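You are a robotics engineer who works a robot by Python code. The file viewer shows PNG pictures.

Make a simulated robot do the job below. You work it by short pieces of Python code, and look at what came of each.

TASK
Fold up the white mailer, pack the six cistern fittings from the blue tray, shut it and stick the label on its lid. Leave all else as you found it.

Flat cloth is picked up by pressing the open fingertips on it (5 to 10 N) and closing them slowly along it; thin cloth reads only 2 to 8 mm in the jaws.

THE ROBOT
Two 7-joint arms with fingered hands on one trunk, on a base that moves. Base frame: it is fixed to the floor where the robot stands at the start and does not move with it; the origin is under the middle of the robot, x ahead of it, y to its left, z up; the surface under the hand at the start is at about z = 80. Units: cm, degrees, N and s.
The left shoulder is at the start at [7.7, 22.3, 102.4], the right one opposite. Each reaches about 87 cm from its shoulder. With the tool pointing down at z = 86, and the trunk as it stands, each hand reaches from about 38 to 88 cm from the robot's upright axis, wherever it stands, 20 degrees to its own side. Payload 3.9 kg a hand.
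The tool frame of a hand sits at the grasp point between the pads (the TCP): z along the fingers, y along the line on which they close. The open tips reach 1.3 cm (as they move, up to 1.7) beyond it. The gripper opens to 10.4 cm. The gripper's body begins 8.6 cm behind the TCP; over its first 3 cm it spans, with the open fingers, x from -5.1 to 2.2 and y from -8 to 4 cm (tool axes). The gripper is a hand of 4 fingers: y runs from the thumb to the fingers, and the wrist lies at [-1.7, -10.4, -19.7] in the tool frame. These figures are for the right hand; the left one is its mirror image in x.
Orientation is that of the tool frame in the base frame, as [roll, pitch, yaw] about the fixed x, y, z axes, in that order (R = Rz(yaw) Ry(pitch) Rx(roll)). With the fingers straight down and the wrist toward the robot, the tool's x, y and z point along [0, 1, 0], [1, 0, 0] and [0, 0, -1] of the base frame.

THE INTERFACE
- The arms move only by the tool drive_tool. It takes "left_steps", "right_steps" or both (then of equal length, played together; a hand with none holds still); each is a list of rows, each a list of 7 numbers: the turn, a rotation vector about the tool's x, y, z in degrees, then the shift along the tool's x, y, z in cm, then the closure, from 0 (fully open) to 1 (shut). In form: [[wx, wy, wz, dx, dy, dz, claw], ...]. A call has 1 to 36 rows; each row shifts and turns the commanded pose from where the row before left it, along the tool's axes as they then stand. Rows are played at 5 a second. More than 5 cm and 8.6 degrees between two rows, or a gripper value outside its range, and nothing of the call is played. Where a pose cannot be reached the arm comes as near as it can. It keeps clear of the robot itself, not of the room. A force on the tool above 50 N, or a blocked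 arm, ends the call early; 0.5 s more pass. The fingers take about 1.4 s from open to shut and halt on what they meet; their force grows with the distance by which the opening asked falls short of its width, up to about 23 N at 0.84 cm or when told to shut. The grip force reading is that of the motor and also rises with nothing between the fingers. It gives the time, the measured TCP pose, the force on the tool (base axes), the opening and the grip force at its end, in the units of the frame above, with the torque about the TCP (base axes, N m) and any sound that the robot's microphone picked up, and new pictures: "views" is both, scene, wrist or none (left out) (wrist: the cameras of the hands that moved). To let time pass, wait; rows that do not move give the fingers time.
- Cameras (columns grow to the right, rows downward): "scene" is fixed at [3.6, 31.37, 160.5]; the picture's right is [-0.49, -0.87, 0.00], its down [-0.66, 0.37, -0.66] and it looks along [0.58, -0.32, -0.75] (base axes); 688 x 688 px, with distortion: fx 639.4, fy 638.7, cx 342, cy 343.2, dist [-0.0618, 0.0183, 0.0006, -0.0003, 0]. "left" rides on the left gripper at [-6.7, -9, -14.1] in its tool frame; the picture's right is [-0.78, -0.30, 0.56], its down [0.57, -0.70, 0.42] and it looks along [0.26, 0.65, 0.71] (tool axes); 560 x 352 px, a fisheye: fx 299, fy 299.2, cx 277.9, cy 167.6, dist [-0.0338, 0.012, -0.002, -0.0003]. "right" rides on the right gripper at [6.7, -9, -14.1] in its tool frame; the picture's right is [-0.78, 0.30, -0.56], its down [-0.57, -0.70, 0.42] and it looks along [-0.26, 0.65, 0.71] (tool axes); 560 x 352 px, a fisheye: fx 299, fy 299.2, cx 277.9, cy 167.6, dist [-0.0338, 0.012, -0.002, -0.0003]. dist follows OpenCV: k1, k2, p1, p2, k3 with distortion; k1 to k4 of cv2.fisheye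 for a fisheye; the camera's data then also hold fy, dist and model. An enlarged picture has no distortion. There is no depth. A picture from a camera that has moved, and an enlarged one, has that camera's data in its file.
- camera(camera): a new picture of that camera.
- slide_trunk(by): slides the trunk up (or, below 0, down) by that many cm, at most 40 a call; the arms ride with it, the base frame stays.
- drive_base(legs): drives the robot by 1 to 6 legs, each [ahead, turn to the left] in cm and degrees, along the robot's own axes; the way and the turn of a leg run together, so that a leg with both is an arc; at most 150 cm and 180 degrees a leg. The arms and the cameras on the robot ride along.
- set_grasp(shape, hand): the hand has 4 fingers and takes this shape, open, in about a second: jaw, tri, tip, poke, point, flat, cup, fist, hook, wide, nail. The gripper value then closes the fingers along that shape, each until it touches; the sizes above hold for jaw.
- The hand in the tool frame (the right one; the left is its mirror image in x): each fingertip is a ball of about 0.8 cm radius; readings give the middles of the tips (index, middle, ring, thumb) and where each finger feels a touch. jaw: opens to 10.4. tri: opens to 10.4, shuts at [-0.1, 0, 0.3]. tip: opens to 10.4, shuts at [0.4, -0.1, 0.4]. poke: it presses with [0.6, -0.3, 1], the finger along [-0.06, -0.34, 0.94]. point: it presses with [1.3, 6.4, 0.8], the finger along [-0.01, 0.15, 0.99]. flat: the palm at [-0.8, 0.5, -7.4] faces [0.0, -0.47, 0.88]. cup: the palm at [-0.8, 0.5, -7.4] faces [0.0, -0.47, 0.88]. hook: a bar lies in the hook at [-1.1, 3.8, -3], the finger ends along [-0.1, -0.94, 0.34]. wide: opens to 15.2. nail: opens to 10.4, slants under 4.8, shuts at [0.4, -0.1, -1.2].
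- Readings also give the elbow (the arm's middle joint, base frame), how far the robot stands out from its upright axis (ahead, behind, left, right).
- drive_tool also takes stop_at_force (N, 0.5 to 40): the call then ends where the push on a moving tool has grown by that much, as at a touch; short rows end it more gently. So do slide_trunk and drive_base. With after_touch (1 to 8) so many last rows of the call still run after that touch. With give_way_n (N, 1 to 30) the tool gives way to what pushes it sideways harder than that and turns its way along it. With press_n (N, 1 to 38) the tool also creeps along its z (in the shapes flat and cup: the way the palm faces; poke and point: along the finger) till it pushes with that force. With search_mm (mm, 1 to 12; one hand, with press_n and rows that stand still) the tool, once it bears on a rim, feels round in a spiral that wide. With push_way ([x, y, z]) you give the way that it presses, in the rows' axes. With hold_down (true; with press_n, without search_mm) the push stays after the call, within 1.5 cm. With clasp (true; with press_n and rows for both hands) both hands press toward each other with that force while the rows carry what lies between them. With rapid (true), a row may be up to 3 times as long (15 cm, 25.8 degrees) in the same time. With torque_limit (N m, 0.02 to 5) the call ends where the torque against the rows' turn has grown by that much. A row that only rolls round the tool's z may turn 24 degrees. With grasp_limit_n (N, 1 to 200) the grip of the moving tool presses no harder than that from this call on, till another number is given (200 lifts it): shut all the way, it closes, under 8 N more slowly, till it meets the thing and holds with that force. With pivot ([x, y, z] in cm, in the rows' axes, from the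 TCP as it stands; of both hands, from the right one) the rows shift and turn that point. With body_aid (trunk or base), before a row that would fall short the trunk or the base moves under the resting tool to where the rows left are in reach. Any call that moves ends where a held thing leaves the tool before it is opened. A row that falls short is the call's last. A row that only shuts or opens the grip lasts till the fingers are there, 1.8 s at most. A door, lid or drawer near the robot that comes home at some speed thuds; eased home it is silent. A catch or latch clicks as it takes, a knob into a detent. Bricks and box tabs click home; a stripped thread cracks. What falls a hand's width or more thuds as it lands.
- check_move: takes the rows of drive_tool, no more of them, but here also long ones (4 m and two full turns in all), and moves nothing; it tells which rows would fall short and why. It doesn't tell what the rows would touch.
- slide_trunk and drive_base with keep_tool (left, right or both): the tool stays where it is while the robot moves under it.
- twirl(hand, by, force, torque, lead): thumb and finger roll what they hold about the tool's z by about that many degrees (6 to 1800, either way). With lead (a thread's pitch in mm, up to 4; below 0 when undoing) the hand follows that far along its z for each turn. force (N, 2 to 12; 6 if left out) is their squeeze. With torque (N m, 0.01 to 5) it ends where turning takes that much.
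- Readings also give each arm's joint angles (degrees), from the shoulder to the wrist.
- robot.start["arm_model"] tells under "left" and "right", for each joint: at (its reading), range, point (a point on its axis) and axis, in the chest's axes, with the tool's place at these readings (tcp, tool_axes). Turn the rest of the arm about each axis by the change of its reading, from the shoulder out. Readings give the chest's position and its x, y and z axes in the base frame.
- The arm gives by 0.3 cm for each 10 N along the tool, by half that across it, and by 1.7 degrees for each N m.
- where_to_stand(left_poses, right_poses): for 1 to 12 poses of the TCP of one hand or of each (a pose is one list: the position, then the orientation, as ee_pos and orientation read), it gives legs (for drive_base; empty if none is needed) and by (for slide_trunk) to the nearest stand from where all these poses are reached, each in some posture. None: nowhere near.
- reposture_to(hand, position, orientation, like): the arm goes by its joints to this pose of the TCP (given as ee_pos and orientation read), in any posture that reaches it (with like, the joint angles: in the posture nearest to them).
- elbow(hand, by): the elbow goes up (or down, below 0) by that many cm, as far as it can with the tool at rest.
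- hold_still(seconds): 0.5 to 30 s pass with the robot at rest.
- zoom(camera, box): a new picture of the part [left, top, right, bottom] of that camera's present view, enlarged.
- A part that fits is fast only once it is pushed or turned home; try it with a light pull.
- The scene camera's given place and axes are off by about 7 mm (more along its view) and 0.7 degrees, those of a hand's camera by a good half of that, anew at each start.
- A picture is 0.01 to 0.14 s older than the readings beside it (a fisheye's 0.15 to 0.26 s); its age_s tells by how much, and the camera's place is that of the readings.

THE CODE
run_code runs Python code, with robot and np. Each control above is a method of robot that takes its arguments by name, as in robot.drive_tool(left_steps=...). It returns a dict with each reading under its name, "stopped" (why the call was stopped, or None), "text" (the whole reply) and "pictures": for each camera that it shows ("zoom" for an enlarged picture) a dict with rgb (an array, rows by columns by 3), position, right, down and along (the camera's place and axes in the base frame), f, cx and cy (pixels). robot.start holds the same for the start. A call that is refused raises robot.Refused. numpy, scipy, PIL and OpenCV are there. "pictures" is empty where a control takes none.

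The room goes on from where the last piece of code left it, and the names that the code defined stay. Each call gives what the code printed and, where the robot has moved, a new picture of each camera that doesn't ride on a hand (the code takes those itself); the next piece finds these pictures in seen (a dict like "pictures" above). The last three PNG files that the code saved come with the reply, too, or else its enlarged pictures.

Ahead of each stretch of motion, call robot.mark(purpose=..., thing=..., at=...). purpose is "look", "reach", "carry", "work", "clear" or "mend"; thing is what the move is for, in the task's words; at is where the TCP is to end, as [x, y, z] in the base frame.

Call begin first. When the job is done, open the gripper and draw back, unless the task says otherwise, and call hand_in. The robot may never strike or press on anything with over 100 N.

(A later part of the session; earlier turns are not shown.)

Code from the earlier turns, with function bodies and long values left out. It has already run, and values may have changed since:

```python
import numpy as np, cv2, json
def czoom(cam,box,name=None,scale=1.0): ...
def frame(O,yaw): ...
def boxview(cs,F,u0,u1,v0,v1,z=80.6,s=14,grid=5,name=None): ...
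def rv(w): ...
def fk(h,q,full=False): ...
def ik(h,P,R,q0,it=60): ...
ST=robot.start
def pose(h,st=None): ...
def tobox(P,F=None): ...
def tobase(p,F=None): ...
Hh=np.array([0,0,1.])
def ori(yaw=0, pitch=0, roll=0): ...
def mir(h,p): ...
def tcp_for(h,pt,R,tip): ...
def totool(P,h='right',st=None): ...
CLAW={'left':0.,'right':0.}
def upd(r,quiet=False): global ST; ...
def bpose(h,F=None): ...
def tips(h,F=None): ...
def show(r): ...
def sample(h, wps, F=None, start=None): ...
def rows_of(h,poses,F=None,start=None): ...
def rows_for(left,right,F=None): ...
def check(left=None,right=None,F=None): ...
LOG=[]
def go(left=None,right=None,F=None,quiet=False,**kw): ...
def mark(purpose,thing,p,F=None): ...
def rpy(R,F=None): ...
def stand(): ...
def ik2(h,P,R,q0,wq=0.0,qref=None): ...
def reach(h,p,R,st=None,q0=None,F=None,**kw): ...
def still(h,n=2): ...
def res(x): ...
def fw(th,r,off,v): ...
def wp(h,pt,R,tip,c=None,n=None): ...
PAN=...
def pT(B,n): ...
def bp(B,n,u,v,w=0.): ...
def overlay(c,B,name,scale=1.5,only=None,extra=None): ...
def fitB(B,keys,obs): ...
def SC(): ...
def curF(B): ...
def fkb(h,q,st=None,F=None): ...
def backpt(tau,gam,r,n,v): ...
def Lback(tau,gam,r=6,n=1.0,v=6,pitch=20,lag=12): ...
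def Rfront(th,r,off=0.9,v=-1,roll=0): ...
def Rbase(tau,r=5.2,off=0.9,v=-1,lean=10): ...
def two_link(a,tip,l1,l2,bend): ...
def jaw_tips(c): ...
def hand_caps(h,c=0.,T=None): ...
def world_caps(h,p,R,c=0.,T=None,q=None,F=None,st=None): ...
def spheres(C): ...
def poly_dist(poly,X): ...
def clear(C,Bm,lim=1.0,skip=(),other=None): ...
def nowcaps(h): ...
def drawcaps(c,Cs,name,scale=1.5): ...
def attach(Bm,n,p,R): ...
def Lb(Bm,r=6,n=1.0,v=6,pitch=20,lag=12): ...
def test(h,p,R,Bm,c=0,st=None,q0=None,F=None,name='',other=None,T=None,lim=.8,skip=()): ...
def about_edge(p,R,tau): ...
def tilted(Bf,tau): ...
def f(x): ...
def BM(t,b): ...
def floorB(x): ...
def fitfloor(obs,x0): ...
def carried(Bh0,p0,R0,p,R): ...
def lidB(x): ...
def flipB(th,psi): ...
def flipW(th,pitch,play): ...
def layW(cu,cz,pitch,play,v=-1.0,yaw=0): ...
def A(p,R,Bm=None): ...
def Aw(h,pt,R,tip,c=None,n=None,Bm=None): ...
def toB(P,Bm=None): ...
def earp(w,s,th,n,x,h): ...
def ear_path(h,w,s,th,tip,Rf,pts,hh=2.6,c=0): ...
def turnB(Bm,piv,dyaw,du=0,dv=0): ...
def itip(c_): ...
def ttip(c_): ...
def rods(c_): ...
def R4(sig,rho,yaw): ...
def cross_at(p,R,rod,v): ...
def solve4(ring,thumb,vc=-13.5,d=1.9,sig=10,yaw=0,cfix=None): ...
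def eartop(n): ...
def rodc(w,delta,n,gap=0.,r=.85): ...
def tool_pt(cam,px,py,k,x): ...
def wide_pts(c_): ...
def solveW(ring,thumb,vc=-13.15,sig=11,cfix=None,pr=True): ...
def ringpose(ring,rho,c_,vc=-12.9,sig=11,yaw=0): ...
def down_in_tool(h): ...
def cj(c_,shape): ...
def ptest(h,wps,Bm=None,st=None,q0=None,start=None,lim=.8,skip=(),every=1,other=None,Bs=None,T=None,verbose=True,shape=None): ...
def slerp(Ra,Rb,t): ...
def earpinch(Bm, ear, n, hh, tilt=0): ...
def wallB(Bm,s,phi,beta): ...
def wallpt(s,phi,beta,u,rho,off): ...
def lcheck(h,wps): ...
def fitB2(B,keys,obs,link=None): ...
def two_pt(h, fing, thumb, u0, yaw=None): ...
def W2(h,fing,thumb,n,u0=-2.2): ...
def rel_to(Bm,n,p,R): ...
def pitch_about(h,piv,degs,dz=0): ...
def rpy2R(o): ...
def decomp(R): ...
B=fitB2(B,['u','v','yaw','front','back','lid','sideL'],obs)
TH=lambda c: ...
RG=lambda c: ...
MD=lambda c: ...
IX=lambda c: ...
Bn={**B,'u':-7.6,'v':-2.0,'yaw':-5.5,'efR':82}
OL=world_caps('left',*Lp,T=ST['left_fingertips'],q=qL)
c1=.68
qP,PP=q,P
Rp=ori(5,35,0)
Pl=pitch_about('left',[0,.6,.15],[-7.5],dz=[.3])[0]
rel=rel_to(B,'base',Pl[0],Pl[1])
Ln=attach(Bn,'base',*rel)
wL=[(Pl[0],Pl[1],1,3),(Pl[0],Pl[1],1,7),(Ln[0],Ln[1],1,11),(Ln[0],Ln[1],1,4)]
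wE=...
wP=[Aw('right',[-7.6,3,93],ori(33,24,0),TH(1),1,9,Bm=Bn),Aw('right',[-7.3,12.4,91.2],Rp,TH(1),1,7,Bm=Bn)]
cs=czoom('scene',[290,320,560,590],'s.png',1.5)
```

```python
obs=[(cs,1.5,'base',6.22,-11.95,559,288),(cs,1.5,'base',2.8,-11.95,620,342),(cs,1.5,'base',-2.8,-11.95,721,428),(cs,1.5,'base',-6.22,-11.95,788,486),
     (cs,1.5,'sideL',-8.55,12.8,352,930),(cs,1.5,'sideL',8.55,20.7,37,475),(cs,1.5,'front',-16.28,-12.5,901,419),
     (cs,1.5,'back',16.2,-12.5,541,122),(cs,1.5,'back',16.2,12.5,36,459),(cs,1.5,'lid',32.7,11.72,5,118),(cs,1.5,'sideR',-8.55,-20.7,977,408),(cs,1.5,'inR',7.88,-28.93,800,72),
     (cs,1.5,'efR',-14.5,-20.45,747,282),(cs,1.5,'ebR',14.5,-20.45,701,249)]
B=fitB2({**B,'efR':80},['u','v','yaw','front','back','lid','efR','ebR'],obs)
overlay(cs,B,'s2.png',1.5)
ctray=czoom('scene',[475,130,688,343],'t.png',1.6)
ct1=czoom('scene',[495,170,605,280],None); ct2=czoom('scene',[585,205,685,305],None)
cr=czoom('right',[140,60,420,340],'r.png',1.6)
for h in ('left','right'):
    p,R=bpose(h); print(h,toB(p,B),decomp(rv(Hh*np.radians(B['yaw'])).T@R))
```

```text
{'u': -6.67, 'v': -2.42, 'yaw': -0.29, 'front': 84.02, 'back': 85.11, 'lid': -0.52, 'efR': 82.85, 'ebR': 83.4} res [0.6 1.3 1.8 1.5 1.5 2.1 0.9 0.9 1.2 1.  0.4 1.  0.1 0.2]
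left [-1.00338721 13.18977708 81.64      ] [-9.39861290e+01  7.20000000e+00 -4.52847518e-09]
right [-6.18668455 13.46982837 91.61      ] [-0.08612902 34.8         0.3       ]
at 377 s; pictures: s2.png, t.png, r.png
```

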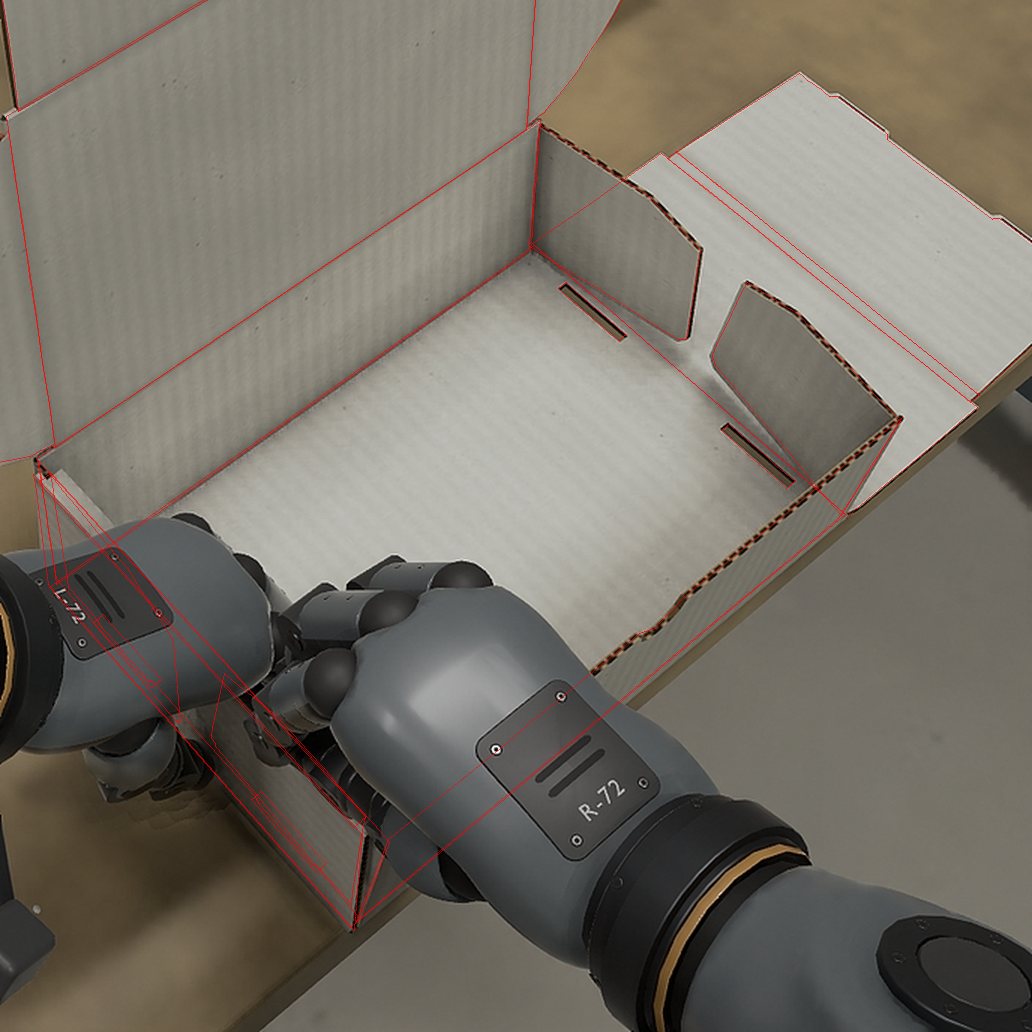

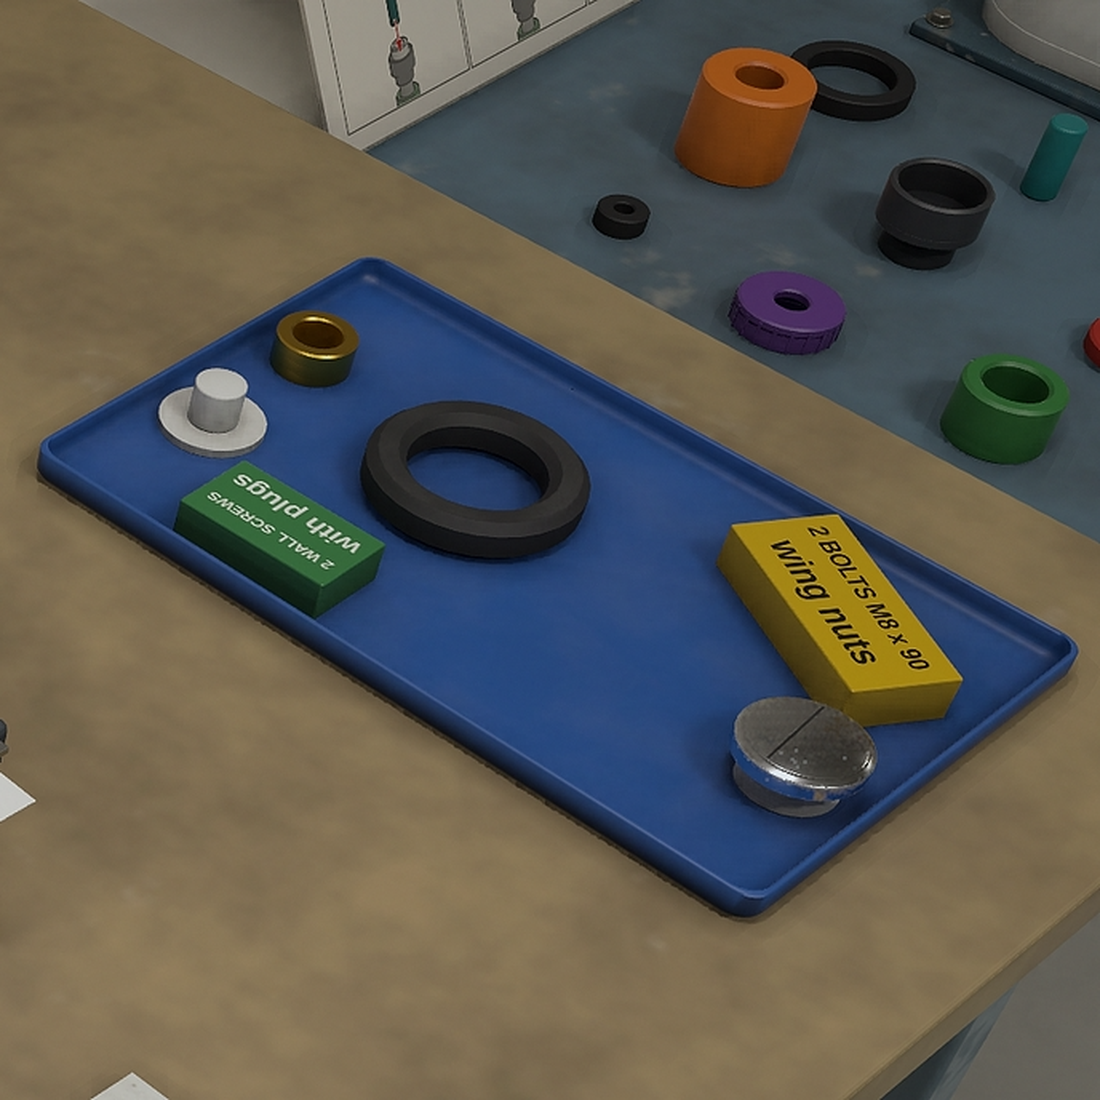

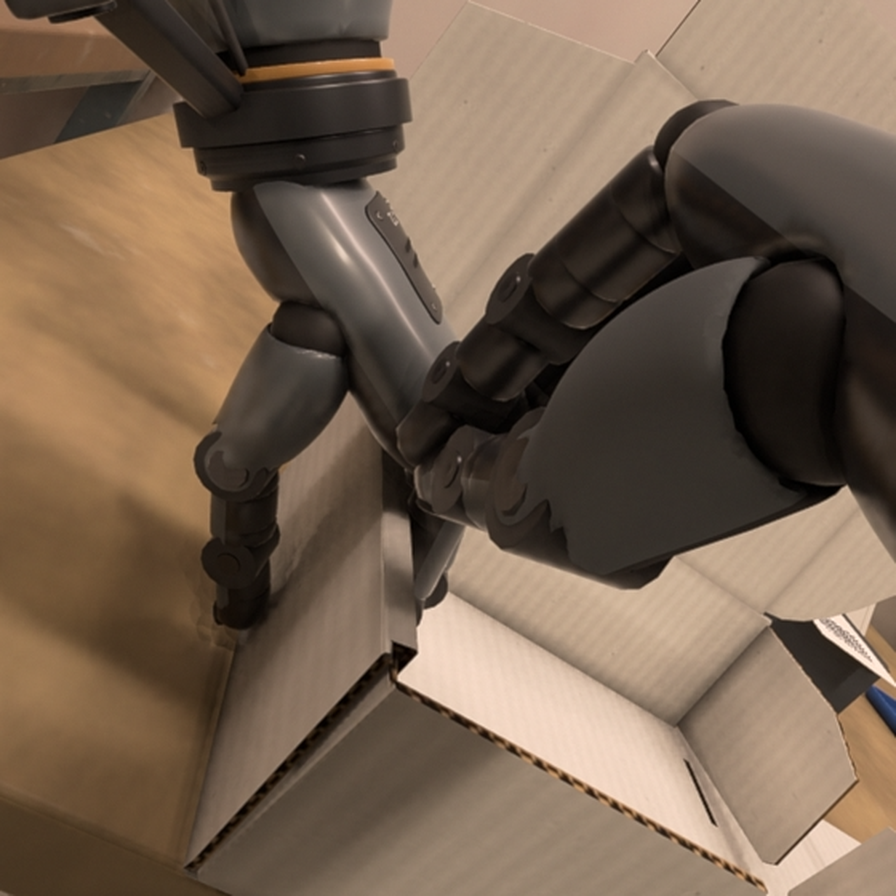

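```python
tt=np.array(ST['right_fingertips'][3]); print(tt)
w=[Aw('right',[-7.0,12.6,89.25],ori(1,35,0),tt,1,3)]
q,P=ptest('right',w,other=nowcaps('left'),T=ST['right_fingertips'])
mark('work','top of the left wall',w[-1][0])
r=go(right=w,stop_at_force=10,quiet=True)
r=robot.drive_tool(right_steps=still('right',5),press_n=12,push_way=down_in_tool('right')); LOG.append(r); upd(r)
print(toB(bpose('right')[0],B))
cr=czoom('right',[140,60,420,340],'r.png',1.6)
```

```text
[-0.19 -0.29  0.08]
0 [-13.   10.9  91. ] [ 10  12 -53 119 -47 -77  59] dq6  | idxT/OTHER:0.7 midT/OTHER:0.7
1 [-13.2  10.6  90.1] [  7  11 -52 118 -49 -74  59] dq3  | 
2 [-13.4  10.4  89.5] [  5  11 -52 118 -50 -73  59] dq2  | thT/inL:0.3 thT/sideL:0.4 thT/efL:0.5 idxT/sideL:0.5 midT/inL:0.6 idxT/inL:0.8 midT/efL:0.8
t 379.6 stopped: None
  left jaw tcp [-7.65 10.75 81.65] F [ 3.1 -0.8 -1.5] w 1.11 gf 23.0 q [  95   38 -127   74    6   43   70]
  right wide tcp [-13.57  10.44  89.22] F [-2.7  1.4 12.2] w 0.01 gf 22.1 q [ 12  19 -57 119 -46 -78  67]
  * left_mean force [2.2, 0.06, -0.01]
  * left_touch [[-0.92, 1.18, 0.21], [1.07, 1.1, 0.19], [2.99, 0.96, -0.18], [0.08, 0.14, 0.22]]
  * right_mean force [-1.09, 0.12, 9.24]
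  * right joints allow a turn about the tool's z of [50.0, -330.0]
[-6.96373224 12.8282702  89.22      ]
at 380 s; pictures: scene, r.png
```

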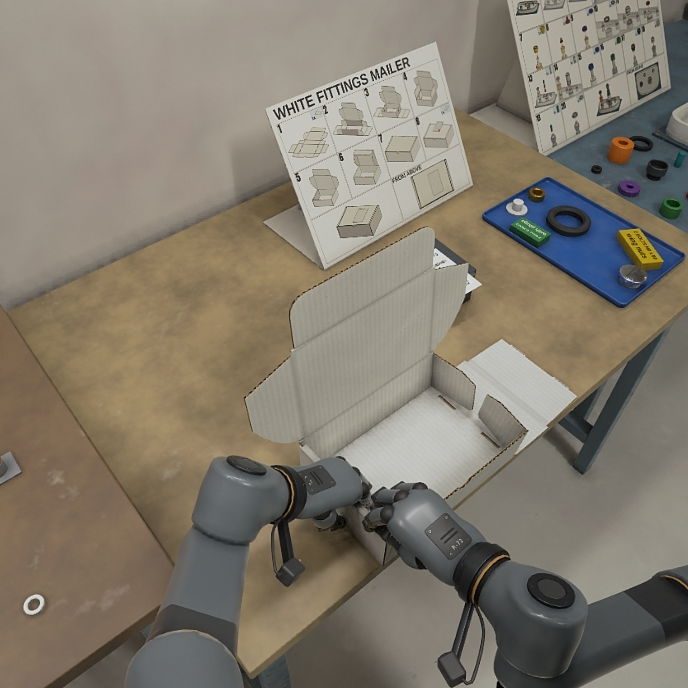

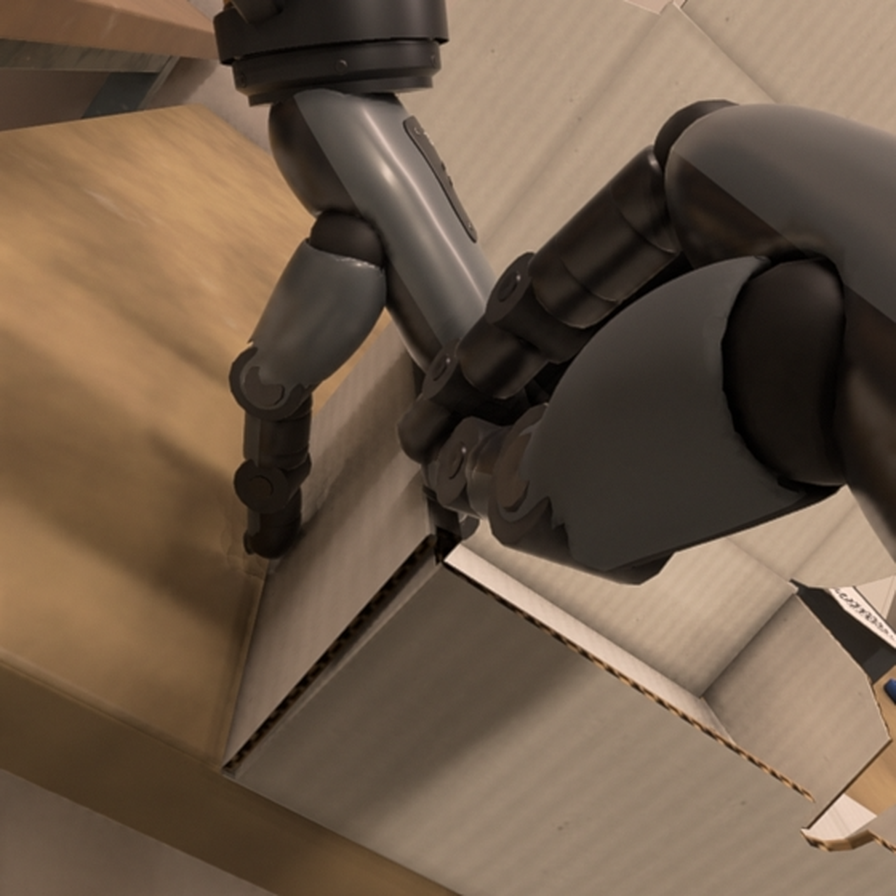

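```python
Bn=turnB(B,(-7.6,10.2),-5.5); print(Bn['u'],Bn['v'],Bn['yaw'],bp(Bn,'inR',-7.88,-28.93))
c2=.55
w2=[Aw('right',[-7.6,11,91.8],ori(4,32,0),TH(1),1,2),Aw('right',[-5.8,0,90.6],ori(14,20,0),IX(c2),c2,5),Aw('right',[-6.8,-6.2,86.3],ori(20,16,0),IX(c2),c2,4),
    Aw('right',[-8.2,-6.4,86.2],ori(26,16,0),IX(c2),c2,4,Bm=Bn),Aw('right',[-7.4,-8.0,89.9],ori(32,21,0),IX(c2),c2,3,Bm=Bn),
    Aw('right',[-13.5,-22,88],ori(47,36,0),RG(.35),.35,6,Bm=Bn),Aw('right',[-11.2,-29.8,78.2],ori(54,47,0),RG(.3),.3,5,Bm=Bn),Aw('right',[-8.2,-28.6,76.8],ori(54,47,0),RG(.3),.3,2,Bm=Bn)]
q,P=ptest('right',w2,Bs=lambda i: B if i<12 else Bn,other=nowcaps('left'))
qS,PS=q,P
def phi_contact(C,Bm):
    S,N=spheres([c for c in C if c[0][:3] in ('idx','mid','rin')])
    for phi in np.arange(100,-1,-1.):
        b=wallB(Bm,'R',phi,0); o=[]
        for n in ('sideR','inR'):
            R,t=pT(b,n); X=(S[:,:3]-t)@R; d=np.hypot(poly_dist(PAN[n][3],X[:,:2]),X[:,2])-S[:,3]; o.append((d.min(),n,N[d.argmin()],X[d.argmin(),:2]))
        m=min(o,key=lambda z:z[0])
        if m[0]<0: return phi,m[1],m[2],np.round(m[3],1)
def Rg(p,yaw,pit,n,c=.3,Bm=None): return Aw('right',p,ori(yaw,pit,0),RG(c),c,n,Bm=Bm)
def scoop(Bm): return [Rg([-6.2,-27.2,77.6],54,47,2,Bm=Bm),Rg([-6,-26.4,82],55,47,3,Bm=Bm),Rg([-4,-24.2,86],62,47,3,Bm=Bm),Rg([-1,-20.4,89.8],74,47,3,Bm=Bm),Rg([1.5,-16,92.3],84,46,3,Bm=Bm),Rg([2.4,-12.8,93],90,45,3,Bm=Bm)]
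CL=CLAW['right']; CLAW['right']=.3
q,P=ptest('right',scoop(Bn),Bm=Bn,q0=qS,start=PS[-1][:2],skip=('sideR','inR'))
for p,R,c in P: print(phi_contact(world_caps('right',p,R,c,wide_pts(c)[2]),Bn))
CLAW['right']=CL
```

```text
-7.883676703220901 -2.4521280116110127 -5.785925087387363 [-18.64002029 -30.44034647  80.13      ]
0 [-13.6   9.6  91.2] [  7  13 -51 122 -45 -75  56] dq11  | idxT/OTHER:0.8
1 [-13.5   8.7  92.3] [  5  11 -48 125 -42 -75  49] dq8  | 
2 [-13.8   6.8  92.2] [  2  10 -44 129 -37 -74  42] dq6  | 
3 [-14.3   4.1  91.7] [ -3   9 -40 133 -31 -72  34] dq8  | 
4 [-15.   1.  91.] [ -7   8 -34 138 -24 -72  25] dq9  | 
5 [-15.6  -2.1  90.2] [-11   7 -29 141 -16 -72  17] dq8  | 
6 [-16.1  -4.5  89.4] [-13   6 -23 143  -9 -73  10] dq7  | 
7 [-16.3  -6.7  88.4] [-15 -10 -16 143  -6 -75 -10] dq20  | 
8 [-16.5  -8.8  87.1] [-15  -9 -10 143   1 -76 -14] dq7  | 
9 [-16.7 -10.4  85.9] [-17   2  -8 143  10 -74  -9] dq11  | 
10 [-16.9 -11.1  85.4] [-17   3  -6 143  12 -74 -10] dq2  | 
11 [-17.6 -11.   85.4] [-15 -22  -2 143   5 -81 -31] dq25  | idx2/front:0.4 idxT/front:0.6
12 [-18.7 -10.8  85.3] [-15 -22  -2 143   4 -82 -31] dq1 SHORT 0.7 1.2 | 
13 [-19.7 -10.6  85.3] [-16 -22  -4 143   3 -82 -31] dq1 SHORT 1.4 2.3 | idx2/front:0.2 idxT/front:0.3
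14 [-20.1 -10.5  85.3] [-16 -22  -4 143   2 -83 -31] dq0 SHORT 1.6 2.7 | idx2/front:-0.2 idxT/front:-0.1
15 [-19.8 -10.8  86.2] [-13 -22   0 143   5 -86 -32] dq3 SHORT 1.9 3.3 | idxT/front:0.2 idx2/front:0.7
16 [-19.4 -11.6  87.8] [ -6 -22   7 143  11 -92 -35] dq8 SHORT 2.1 4.2 | 
17 [-19.1 -12.5  88.7] [ -2 -22  15 143  18 -96 -39] dq8 SHORT 2.2 4.7 | 
18 [-19.8 -13.7  88.5] [  0 -22  24 143  28 -99 -43] dq10 SHORT 2.3 5.4 | 
19 [-21.7 -15.4  88.1] [   1  -22   35  143   41 -103  -49] dq13 SHORT 2.5 6.6 | 
20 [-24.1 -17.3  87.5] [   0  -22   46  143   55 -107  -54] dq14 SHORT 2.3 6.8 | 
21 [-26.6 -19.4  86.7] [-65  59  34 143 125 -22 -64] dq86 SHORT 0.6 2.7 | 
22 [-28.5 -21.5  85.8] [-61  42  34 143 118 -36 -65] dq17  | 
23 [-29.2 -23.3  84.8] [-46  17  37 139 105 -64 -64] dq28  | 
24 [-29.1 -25.3  83.2] [-40  12  41 132 106 -74 -69] dq10  | 
25 [-28.9 -27.5  80.7] [-35  12  42 122 109 -79 -75] dq10  | 
26 [-28.5 -29.6  78. ] [-32  15  42 111 113 -82 -82] dq11  | 
27 [-28.  -31.1  75.5] [-29  19  41 102 116 -85 -87] dq10  | 
28 [-27.3 -31.7  73.9] [-27  21  40  96 117 -85 -90] dq6  | 
29 [-26.  -31.3  73.2] [-25  21  38  94 116 -84 -91] dq2  | 
30 [-24.2 -30.8  72.5] [-23  22  37  92 115 -82 -91] dq2  | 
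0 [-23.  -30.1  72.9] [-21  22  36  93 114 -81 -90] dq1  | 
1 [-22.1 -29.6  73.3] [-21  22  35  94 113 -80 -89] dq1  | 
2 [-22.  -29.3  74.4] [-21  21  36  96 113 -80 -87] dq2  | 
3 [-21.9 -29.1  76.1] [-22  22  36 100 113 -80 -85] dq3  | 
4 [-21.8 -28.9  77.7] [-22  22  37 102 114 -80 -82] dq3  | 
5 [-21.3 -28.5  79.1] [-22  23  37 103 114 -80 -80] dq2  | 
6 [-20.5 -28.1  80.4] [-20  25  36 103 115 -81 -79] dq2  | 
7 [-19.5 -27.6  81.7] [-18  28  35 102 116 -81 -77] dq3  | 
8 [-18.3 -26.9  83.1] [-16  32  33 101 118 -83 -76] dq3  | 
9 [-17.  -26.   84.4] [-12  36  31  98 120 -84 -76] dq4  | 
10 [-15.7 -25.1  85.5] [ -8  39  28  95 122 -86 -76] dq4  | 
11 [-14.4 -24.1  86.6] [ -4  41  25  93 123 -87 -75] dq4  | 
12 [-13.2 -22.9  87.5] [  0  44  21  90 124 -88 -75] dq4  | 
13 [-12.3 -21.9  88.1] [  3  45  18  88 125 -89 -75] dq3  | 
14 [-11.6 -20.8  88.5] [  6  46  16  87 126 -90 -75] dq3  | 
15 [-11.  -19.8  88.7] [  9  47  13  85 126 -90 -75] dq3  | 
16 [-10.7 -19.3  88.9] [ 10  48  11  84 127 -90 -76] dq2  | 
None
None
(np.float64(3.0), 'inR', 'ring2', array([ -7.7, -29.1]))
(np.float64(9.0), 'inR', 'ring2', array([ -7.7, -29. ]))
(np.float64(15.0), 'inR', 'ring2', array([ -7.6, -28.9]))
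(np.float64(21.0), 'inR', 'mid2', array([ -8.5, -26.7]))
(np.float64(28.0), 'inR', 'mid2', array([ -8.1, -27.2]))
(np.float64(37.0), 'inR', 'idxT', array([ -8. , -23.5]))
(np.float64(45.0), 'inR', 'idxT', array([ -7.3, -23.6]))
(np.float64(54.0), 'inR', 'idxT', array([ -6.3, -23.8]))
(np.float64(61.0), 'inR', 'idxT', array([ -5.5, -24.2]))
(np.float64(69.0), 'inR', 'idxT', array([ -4.6, -24.5]))
(np.float64(76.0), 'inR', 'idxT', array([ -3.8, -24.9]))
(np.float64(82.0), 'inR', 'idxT', array([ -3.2, -25.1]))
(np.float64(87.0), 'inR', 'idxT', array([ -2.8, -25.3]))
(np.float64(92.0), 'inR', 'midT', array([ -0.1, -25.4]))
(np.float64(94.0), 'inR', 'midT', array([  0. , -25.5]))
at 380 s; pictures: none, as the robot has not moved
```

```python
print([ (j['range']) for j in robot.start['arm_model']['right']['joints']] if 'joints' in robot.start['arm_model']['right'] else robot.start['arm_model']['right'])
c2=.6
w2=[Aw('right',[-7.4,11.3,91.8],ori(5,32,0),TH(1),1,2),Aw('right',[-5.2,2,90.6],ori(30,18,0),IX(c2),c2,6),Aw('right',[-6.6,-4.5,86.3],ori(48,8,0),IX(c2),c2,5),
    Aw('right',[-8.05,-5,86.2],ori(56,8,0),IX(c2),c2,4,Bm=Bn),Aw('right',[-7.2,-7.0,90.2],ori(56,13,0),IX(c2),c2,3,Bm=Bn),
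    Aw('right',[-6.5,-24,90.5],ori(56,31,0),RG(.4),.4,6,Bm=Bn),Aw('right',[-9.3,-31.3,82],ori(54,45,0),RG(.3),.3,5,Bm=Bn),Aw('right',[-8.2,-30,77.2],ori(54,47,0),RG(.3),.3,3,Bm=Bn)]
q,P=ptest('right',w2,Bs=lambda i: B if i<14 else Bn,other=nowcaps('left'))
check(right=w2)
```

```text
{'at': [60.87, 64.88, -33.71, 105.56, -116.89, 88.55, -134.82], 'range': [[-66.0, 170.0], [-23.0, 147.0], [-147.0, 147.0], [2.0, 144.0], [-164.0, 164.0], [-115.0, 115.0], [-172.0, 172.0]], 'point': [[6.98, -15.36, 0.01], [8.78, -22.0, 1.01], [13.88, -28.97, 0.2], [28.05, -43.7, -0.54], [36.65, -37.86, 3.91], [46.55, -17.09, 10.64], [49.86, -17.08, 6.25]], 'axis': [[0.0, -0.9554, 0.2955], [-0.4866, -0.2581, -0.8346], [0.588, -0.8033, -0.0944], [-0.2674, -0.3032, 0.9146], [0.5777, 0.7092, 0.404], [-0.5669, 0.7048, -0.4265], [0.6017, 0.0006, -0.7988]], 'slides': [False, False, False, False, False, False, False], 'tcp': [56.99, -15.39, -9.01], 'tool_axes': [[-0.0005, 1.0, 0.0003], [1.0, 0.0005, -0.0002], [-0.0002, 0.0003, -1.0]]}
0 [-13.4   9.8  91.2] [  8  14 -51 122 -44 -75  56] dq11  | idxT/OTHER:0.7 midT/OTHER:0.8
1 [-13.3   9.   92.3] [  6  11 -48 125 -40 -74  48] dq8  | 
2 [-13.4   7.6  92.2] [  3  11 -44 128 -35 -73  42] dq7  | 
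3 [-13.6   5.7  91.9] [  0  11 -40 132 -27 -71  33] dq9  | 
4 [-13.8   3.4  91.4] [ -3  11 -34 136 -17 -71  23] dq10  | 
5 [-14.1   1.   90.9] [ -5  10 -27 139  -6 -72  13] dq11  | 
6 [-14.3  -1.3  90.3] [ -6  10 -20 140   5 -75   4] dq11  | 
7 [-14.5  -3.3  89.7] [ -5  10 -14 141  15 -78  -2] dq10  | 
8 [-14.6  -5.1  89. ] [ -4  13  -9 140  24 -80  -6] dq9  | thT/front:0.7
9 [-14.6  -7.   88. ] [ -4  20  -5 139  34 -81  -9] dq10  | thT/front:0.7
10 [-14.7  -8.8  87.1] [ -4  29  -2 137  44 -79 -10] dq10  | thT/front:0.7
11 [-14.8 -10.   86.4] [ -4  36  -2 135  52 -75 -10] dq8  | thT/front:0.8
12 [-15.  -10.5  86. ] [ -5  42  -2 134  56 -72 -11] dq5  | 
13 [-15.5 -10.5  86. ] [ -6  45  -2 135  58 -71 -10] dq3  | 
14 [-16.5 -10.4  86. ] [ -7  46  -2 137  59 -70 -11] dq2  | thT/front:0.0 th2/front:0.0 th2/efR:0.0 thT/efR:0.2
15 [-17.5 -10.3  85.9] [ -9  46  -1 138  59 -70 -11] dq2  | idxT/front:0.5 idx2/front:0.7
16 [-17.9 -10.3  85.9] [-10  46  -1 139  59 -70 -11] dq1  | idxT/front:0.1 idx2/front:0.3
17 [-17.7 -10.6  86.9] [-10  47   1 139  61 -69 -11] dq2  | idxT/front:0.4
18 [-17.4 -11.4  88.7] [-11  49   5 140  66 -68 -12] dq5  | thT/front:0.5 thT/efR:0.6
19 [-17.2 -12.3  89.6] [-13  51   8 140  70 -65 -13] dq5  | 
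20 [-17.5 -13.9  89.6] [-17  52  12 139  75 -61 -18] dq5  | 
21 [-18.2 -16.3  89.4] [-23  51  18 138  82 -59 -25] dq7  | 
22 [-19.2 -19.1  89.1] [-27  47  25 136  89 -60 -34] dq9  | 
23 [-20.3 -22.1  88.8] [-29  42  30 133  96 -65 -42] dq9  | 
24 [-21.4 -24.8  88.4] [-29  36  35 130 101 -70 -50] dq7  | 
25 [-22.3 -26.9  87.9] [-28  33  39 126 104 -74 -55] dq5  | 
26 [-23.1 -28.7  86.8] [-28  29  41 122 107 -77 -60] dq5  | 
27 [-24.  -30.4  84.9] [-28  27  43 117 110 -79 -67] dq6  | 
28 [-24.9 -32.   82.4] [-27  25  44 111 113 -82 -73] dq6  | 
29 [-25.5 -33.   80. ] [-27  24  43 105 115 -83 -79] dq6  | 
30 [-25.7 -33.5  77.9] [-26  24  42 100 117 -84 -83] dq5  | 
31 [-25.4 -33.2  75.9] [-25  24  41  96 117 -84 -87] dq4  | 
32 [-24.8 -32.6  74. ] [-23  24  39  93 116 -84 -90] dq3  | 
33 [-24.4 -32.2  72.9] [-22  24  38  91 116 -84 -91] dq2  | 
right 34 rows; max step 3.18 max turn 5.3
every row is in reach
right fingertips at the last pose, as now bent (base frame): [[28.5, -32.4, 72.8], [30.0, -33.4, 72.6], [31.4, -34.7, 72.7], [28.8, -33.4, 72.6]]
at 380 s; pictures: scene
```

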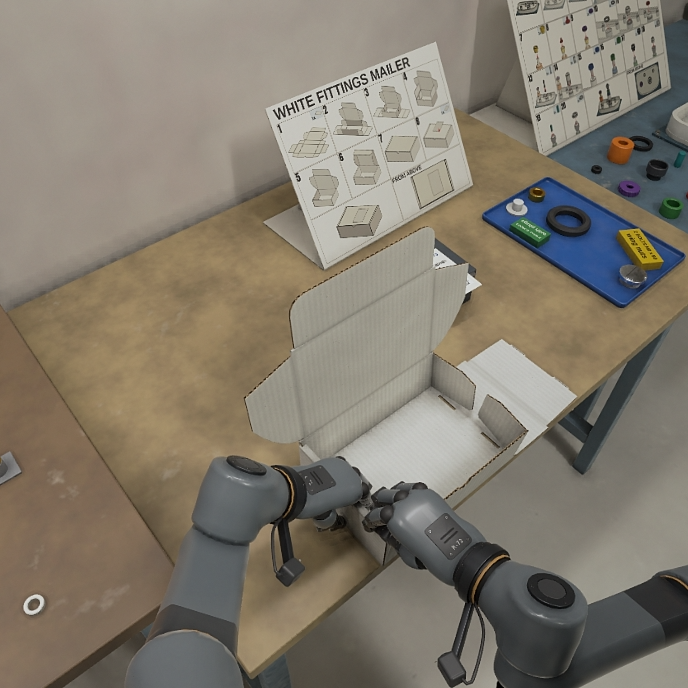

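```python
c2=.52
w2=[Aw('right',[-7.4,11.3,92.0],ori(5,32,0),TH(1),1,2),Aw('right',[-5.4,2.5,91.2],ori(30,18,0),IX(c2),c2,6),Aw('right',[-6.7,-4,86.7],ori(46,8,0),IX(c2),c2,5),
    Aw('right',[-8.05,-4.5,86.6],ori(54,8,0),IX(c2),c2,4,Bm=Bn),Aw('right',[-7.1,-6.0,90.8],ori(56,13,0),IX(c2),c2,3,Bm=Bn),
    Aw('right',[-6.5,-24,90.8],ori(56,31,0),RG(.4),.4,6,Bm=Bn),Aw('right',[-9.5,-31.5,82.5],ori(54,45,0),RG(.3),.3,5,Bm=Bn)]
q,P=ptest('right',w2,Bs=lambda i: B if i<15 else Bn,other=nowcaps('left'),every=2)
mark('reach','right side wall of the mailer',w2[-1][0])
r=go(right=w2)
cs=czoom('scene',[290,300,610,620],'s.png',1.5)
overlay(cs,Bn,'s2.png',1.5)
```

```text
0 [-13.4   9.8  91.3] [  8  13 -51 122 -44 -75  56] dq11  | idxT/OTHER:0.7
2 [-13.5   7.6  92.4] [  3  10 -44 129 -35 -73  41] dq7  | 
4 [-14.1   3.5  91.7] [ -3  10 -34 137 -18 -71  22] dq10  | 
6 [-14.9  -1.1  90.6] [ -6   8 -21 142   4 -76   3] dq11  | 
8 [-15.3  -4.9  89.4] [ -5  11  -9 142  22 -82  -7] dq9  | 
10 [-15.4  -8.6  87.5] [ -5  25  -2 139  41 -81  -9] dq9  | 
12 [-15.6 -10.4  86.4] [ -6  39  -1 136  53 -75  -9] dq5  | 
14 [-17.1 -10.3  86.3] [ -8  42  -1 139  55 -72  -9] dq2  | idxT/front:-0.1 idx2/front:0.3
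16 [-18.4 -10.2  86.3] [-11  42   0 141  56 -72 -10] dq1  | idxT/front:0.1 idx2/front:0.4
18 [-17.6 -11.   89.1] [-10  47   5 141  64 -70 -11] dq6  | 
20 [-17.7 -13.3  90. ] [-16  51  12 140  74 -62 -16] dq5  | 
22 [-19.2 -18.7  89.5] [-27  48  25 137  89 -60 -33] dq9  | 
24 [-21.4 -24.7  88.7] [-29  37  36 130 101 -70 -49] dq7  | 
26 [-23.1 -28.7  86.9] [-28  29  41 122 107 -77 -60] dq6  | 
28 [-24.8 -31.8  82. ] [-27  25  43 110 113 -82 -74] dq7  | 
30 [-25.9 -33.6  78.4] [-26  24  43 100 117 -85 -83] dq4  | 
t 386.3 stopped: None
  left jaw tcp [-7.62 10.74 81.63] F [-0.1 -1.3  0.7] w 1.16 gf 22.8 q [  95   38 -127   74    6   43   70]
  right wide tcp [-25.97 -33.74  77.83] F [ 0.2 -0.1 -0.4] w 9.98 gf 0.1 q [-31  31  38  99 124 -78 -86]
  * left_touch [[-0.77, 1.1, 0.15], [1.11, 1.08, 0.15], [3.07, 1.17, 0.02], [0.12, 0.19, 0.27]]
  * right joints allow a turn about the tool's z of [60.0, -120.0]
at 387 s; pictures: scene, s.png, s2.png
```

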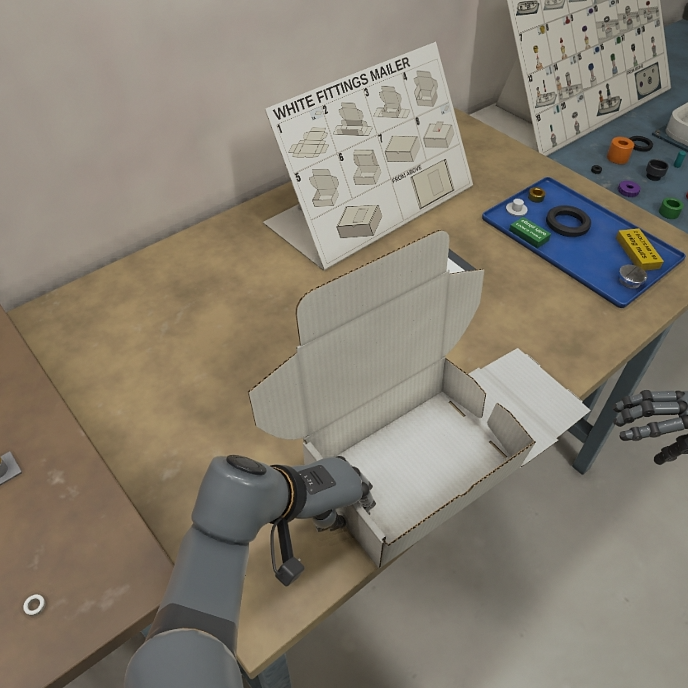

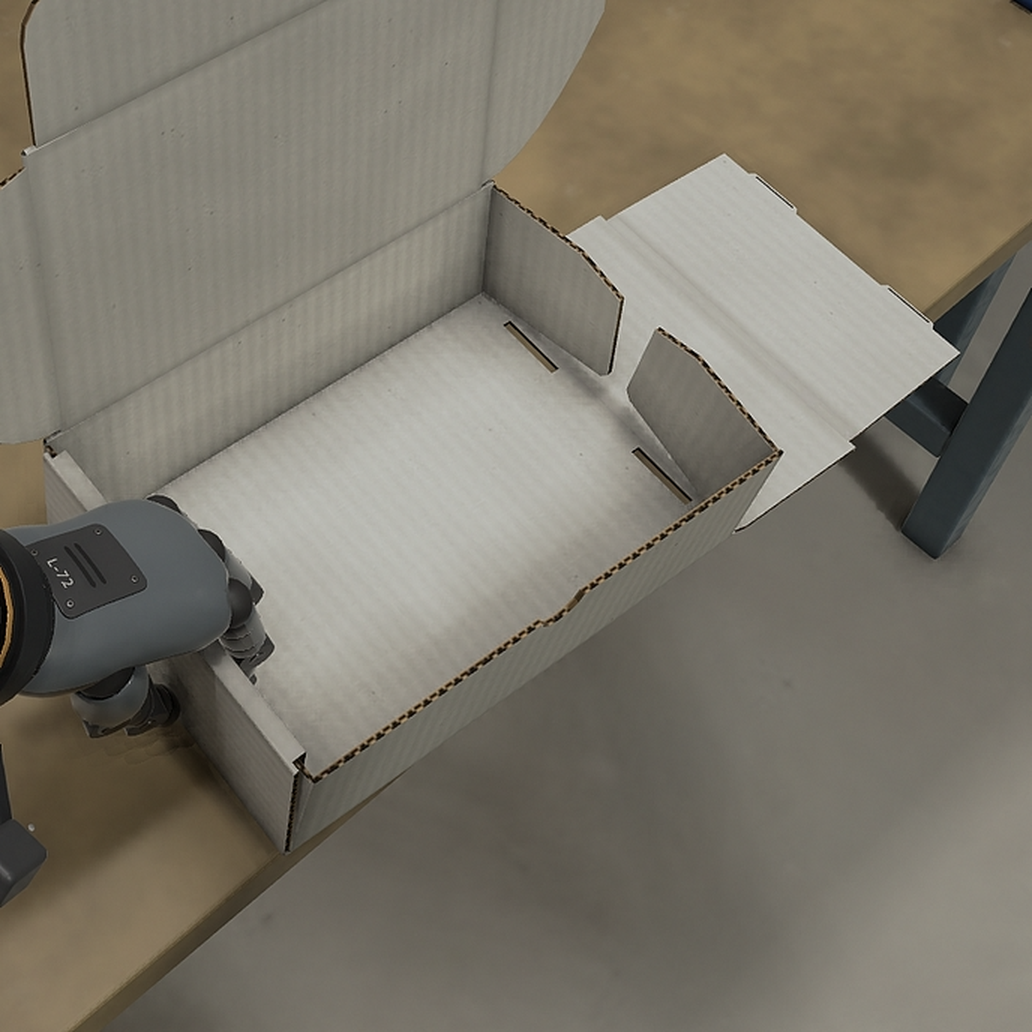

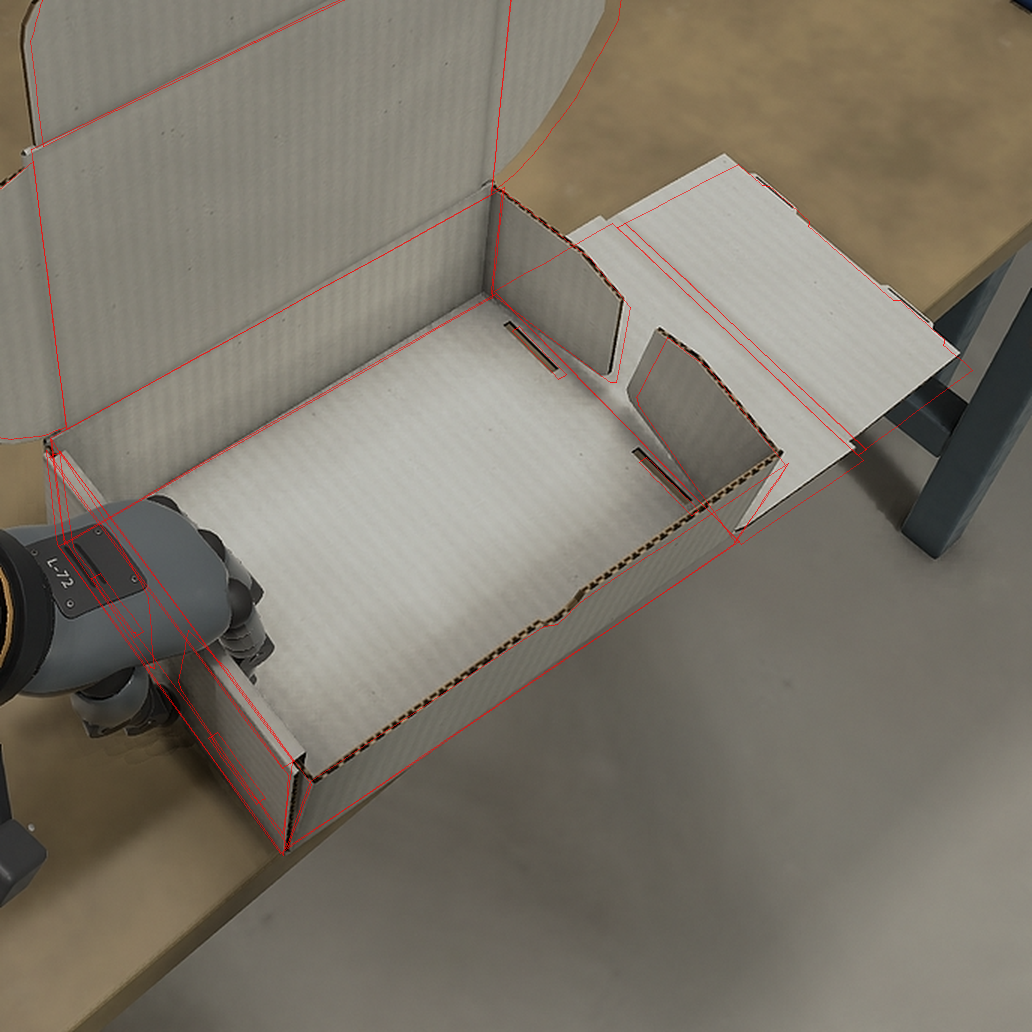

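```python
obs=[(cs,1.5,'base',6.22,-11.95,503,324),(cs,1.5,'base',2.8,-11.95,552,374),(cs,1.5,'base',-2.8,-11.95,632,451),(cs,1.5,'base',-6.22,-11.95,686,503),
     (cs,1.5,'sideL',-8.55,12.8,287,851),(cs,1.5,'sideL',8.55,20.7,46,455),(cs,1.5,'front',-16.28,-12.5,780,453),(cs,1.5,'front',-16.28,12.5,315,780),
     (cs,1.5,'back',16.2,-12.5,493,183),(cs,1.5,'back',16.2,12.5,46,441),(cs,1.5,'lid',32.7,11.72,26,152),(cs,1.5,'sideR',-8.55,-20.7,854,448),(cs,1.5,'inR',7.88,-28.93,725,154),(cs,1.5,'inR',-7.88,-28.93,959,353),
     (cs,1.5,'efR',-14.5,-20.45,659,329),(cs,1.5,'ebR',14.5,-20.45,623,298)]
B=fitB2(Bn,['u','v','yaw','front','back','lid','efR','ebR'],obs)
print(bp(B,'inR',-7.88,-28.93),ST['right_fingertips'])
ws=[Rg([-8.6,-30,77.4],54,47,3),Rg([-6.6,-27.4,77.4],54,47,2),Rg([-6.4,-26.5,82],55,47,3),Rg([-4,-24.2,86],62,47,3),Rg([-1,-20.4,89.8],74,47,3),Rg([1.5,-16,92.3],84,46,3),Rg([2.4,-13,93],90,45,3)]
q,P=ptest('right',ws,skip=('sideR','inR'))
for p,R,c in P: print(phi_contact(world_caps('right',p,R,c,wide_pts(c)[2]),B),end='; ')
print()
wr=[W2('right',(-8.6,93.4),(-14.6,85.2),3),W2('right',(-6.8,92),(-14,85.2),2),W2('right',(-7,89.2),(-14,85.2),3),W2('right',(-7.2,86.8),(-14,85),2),W2('right',(-7.6,84.8),(-14,84.4),2),W2('right',(-9.4,82.2),(-14,82.1),3)]
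q2,P2=ptest('right',wr,q0=q,start=P[-1][:2],skip=('sideR','inR'))
check(right=ws+wr)
```

```text
{'u': -7.61, 'v': -2.5, 'yaw': -4.47, 'front': 83.91, 'back': 85.23, 'lid': -0.82, 'efR': 83.1, 'ebR': 83.06} res [0.5 1.4 1.4 1.5 1.3 2.2 1.7 0.6 0.7 0.9 0.1 0.5 1.2 1.3 0.3 0.3]
[-17.71603631 -30.72412421  80.13      ] [[1.2, 5.71, 0.29], [-1.04, 6.1, 0.31], [-3.49, 6.13, 0.0], [0.03, -6.21, -0.01]]
0 [-25.5 -33.5  76.3] [-26  26  40  96 118 -83 -87] dq5  | 
1 [-24.7 -33.1  74.2] [-23  26  39  91 118 -84 -90] dq5  | 
2 [-23.8 -32.5  73.1] [-21  26  37  89 117 -84 -92] dq3  | 
3 [-22.5 -31.3  73.1] [-20  25  36  90 116 -83 -91] dq2  | 
4 [-21.6 -30.1  73.1] [-19  24  35  91 115 -81 -90] dq1  | ringT/table:0.6
5 [-21.5 -29.8  74. ] [-20  23  35  93 114 -81 -88] dq2  | ringT/table:0.4
6 [-21.4 -29.6  75.9] [-21  24  36  97 114 -81 -86] dq4  | ringT/table:0.4
7 [-21.3 -29.3  77.7] [-21  24  37 100 115 -80 -83] dq3  | 
8 [-20.8 -28.9  79.1] [-21  25  36 101 115 -81 -81] dq2  | 
9 [-19.7 -28.4  80.4] [-19  27  35 101 116 -81 -79] dq2  | 
10 [-18.6 -27.9  81.7] [-16  30  34 100 117 -82 -78] dq3  | 
11 [-17.4 -27.1  83.1] [-14  34  32  98 119 -83 -77] dq3  | 
12 [-16.1 -26.3  84.4] [-10  37  29  95 121 -85 -77] dq4  | 
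13 [-14.9 -25.3  85.5] [ -6  40  26  92 123 -87 -76] dq4  | 
14 [-13.7 -24.2  86.6] [ -2  43  23  90 124 -88 -76] dq4  | 
15 [-12.5 -23.1  87.5] [  2  45  20  87 125 -89 -76] dq4  | 
16 [-11.5 -22.   88.1] [  6  46  17  85 126 -90 -76] dq4  | 
17 [-10.9 -21.   88.5] [  9  48  14  84 127 -91 -76] dq3  | 
18 [-10.3 -20.1  88.7] [ 11  48  11  82 127 -92 -77] dq3  | 
19 [-10.  -19.6  88.9] [ 13  49  10  81 128 -92 -77] dq2  | 
None; None; None; None; None; (np.float64(1.0), 'inR', 'ring2', array([ -8.1, -29.3])); (np.float64(8.0), 'inR', 'ring2', array([ -8.1, -29.1])); (np.float64(14.0), 'inR', 'ring2', array([ -8. , -29.1])); (np.float64(20.0), 'inR', 'ring2', array([ -7.4, -28.9])); (np.float64(28.0), 'inR', 'mid2', array([ -8.2, -27.2])); (np.float64(37.0), 'inR', 'idxT', array([ -8. , -23.5])); (np.float64(45.0), 'inR', 'idxT', array([ -7.2, -23.6])); (np.float64(54.0), 'inR', 'idxT', array([ -6.3, -23.8])); (np.float64(61.0), 'inR', 'idxT', array([ -5.5, -24.2])); (np.float64(69.0), 'inR', 'idxT', array([ -4.6, -24.5])); (np.float64(76.0), 'inR', 'idxT', array([ -3.8, -24.9])); (np.float64(82.0), 'inR', 'idxT', array([ -3.2, -25.1])); (np.float64(87.0), 'inR', 'idxT', array([ -2.8, -25.3])); (np.float64(91.0), 'inR', 'midT', array([ -0.1, -25.4])); (np.float64(94.0), 'inR', 'midT', array([  0. , -25.5])); 
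[-8.6 93.4] [-14.6  85.2] c 0.42 pitch 55
[-6.8 92. ] [-14.   85.2] c 0.44 pitch 45
[-7.  89.2] [-14.   85.2] c 0.57 pitch 31
[-7.2 86.8] [-14  85] c 0.64 pitch 16
[-7.6 84.8] [-14.   84.4] c 0.68 pitch 5
[-9.4 82.2] [-14.   82.1] c 0.80 pitch 4
0 [ -9.9 -18.   89. ] [ 13  46  10  82 128 -91 -77] dq3  | 
1 [ -9.7 -15.8  89.3] [ 13  42  11  82 128 -91 -76] dq4  | 
2 [ -9.5 -14.1  89.4] [ 13  39  12  83 127 -90 -76] dq3  | thT/efR:0.2
3 [ -9.5 -13.3  89.1] [ 13  40  10  86 124 -88 -74] dq3  | thT/efR:-0.4
4 [ -9.4 -12.9  88.7] [ 13  43   7  90 121 -85 -72] dq4  | thT/efR:-0.4
5 [ -9.4 -12.9  88.3] [ 13  45   5  92 119 -84 -71] dq2  | thT/efR:-0.3
6 [ -9.4 -12.9  87.9] [ 13  48   3  93 118 -82 -69] dq2  | thT/efR:-0.3
7 [ -9.4 -13.   87.3] [ 14  50   0  95 116 -80 -68] dq3  | thT/efR:-0.4
8 [ -9.4 -13.   86.7] [ 15  54  -4  98 112 -78 -64] dq4  | thT/efR:-0.4
9 [ -9.4 -13.   86.1] [ 18  59 -10 101 109 -76 -60] dq6  | thT/efR:-0.4 th2/efR:0.6
10 [ -9.4 -13.1  85.4] [ 21  62 -16 103 105 -74 -57] dq6  | thT/efR:-0.4 th2/efR:0.4
11 [ -9.4 -13.2  84.8] [ 24  65 -21 104 103 -72 -54] dq5  | thT/efR:-0.4 th2/efR:0.3
12 [ -9.5 -13.5  83.9] [ 24  66 -23 104 103 -71 -55] dq2  | thT/efR:-0.4 th2/efR:0.3
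13 [ -9.5 -13.9  82.9] [ 24  66 -24 103 103 -70 -56] dq1  | thT/efR:-0.4 th2/efR:0.3
14 [ -9.5 -14.1  82.3] [ 24  66 -25 103 103 -70 -57] dq1  | thT/efR:-0.3 th2/efR:0.4
right 35 rows; max step 2.3 max turn 7.53
every row is in reach
right fingertips at the last pose, as now bent (base frame): [[38.2, -7.1, 82.6], [40.5, -6.4, 82.6], [42.8, -6.2, 82.9], [40.7, -18.8, 82.1]]
at 389 s; pictures: scene
```

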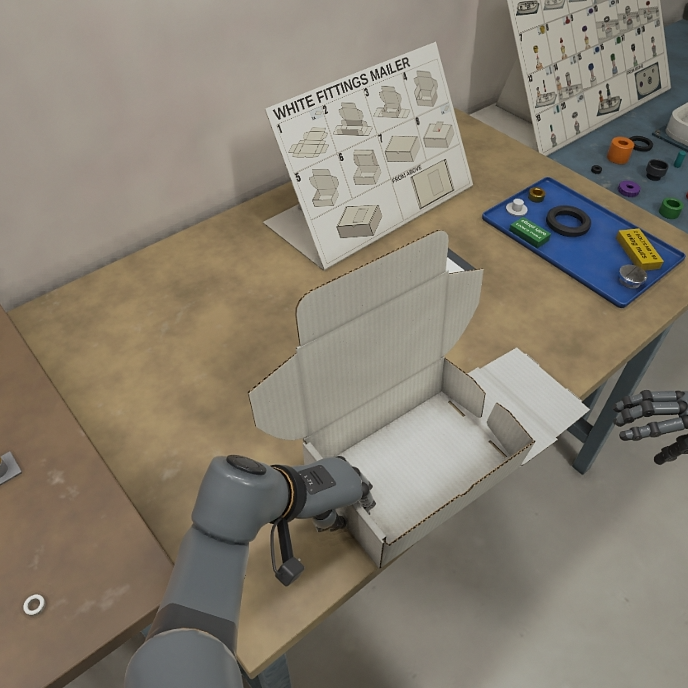

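```python
mark('work','hold the mailer down',bpose('left')[0])
r=robot.drive_tool(left_steps=still('left',5),press_n=18,push_way=down_in_tool('left'),hold_down=True); LOG.append(r); upd(r)
ws=[Rg([-8.8,-29.8,77.0],54,47,3),Rg([-7.0,-26.6,76.8],54,47,2),Rg([-6.7,-26.0,81.8],55,47,3),Rg([-4,-24.0,86],62,47,3),Rg([-1,-20.4,89.8],74,47,3),Rg([1.5,-16.2,92.3],84,46,3),Rg([2.4,-13.6,93],90,45,3)]
mark('work','right side wall of the mailer',ws[-1][0])
r=go(right=ws)
cs=czoom('scene',[290,280,610,600],'s.png',1.5)
overlay(cs,wallB(B,'R',88,6),'s2.png',1.5)
```

```text
t 390.4 stopped: None
  left jaw tcp [-7.54 10.81 81.46] F [-2.2  3.8 16.3] w 1.26 gf 23.3 q [  94   38 -126   73    6   43   69]
  right wide tcp [-26.15 -33.71  78.  ] F [ 0.1 -0.2 -0.4] w 9.98 gf 0.1 q [-31  31  38  99 123 -78 -86]
  * left_mean force [-2.16, 2.63, 13.53]
  * left_still pressing with 18
  * left_touch [[-0.78, 1.09, 0.22], [1.12, 1.12, 0.22], [3.09, 1.07, 0.06], [0.17, 0.23, 0.19]]
  * right_mean force [-0.03, -0.13, 0.03]
  * left joints allow a turn about the tool's z of [60.0, -230.0]
t 395.0 stopped: None
  left jaw tcp [-7.35 10.82 81.44] F [-0.2  6.2 17.2] w 1.22 gf 22.9 q [  93   38 -125   73    7   43   68]
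  right wide tcp [-10.24 -20.22  89.18] F [-2.2 -3.7 -1.3] w 11.99 gf 0.1 q [ 14  44  14  80 123 -96 -75]
  * left_still pressing with 18
  * left_touch [[-0.64, 1.3, 0.74], [1.03, 0.76, 0.26], None, [-0.07, -0.1, 0.11]]
  * right_touch [[1.7, 6.37, 0.88], [-0.99, 7.47, -0.97], None, None]
  * right joints allow a turn about the tool's z of [240.0, -100.0]
at 395 s; pictures: scene, s.png, s2.png
```

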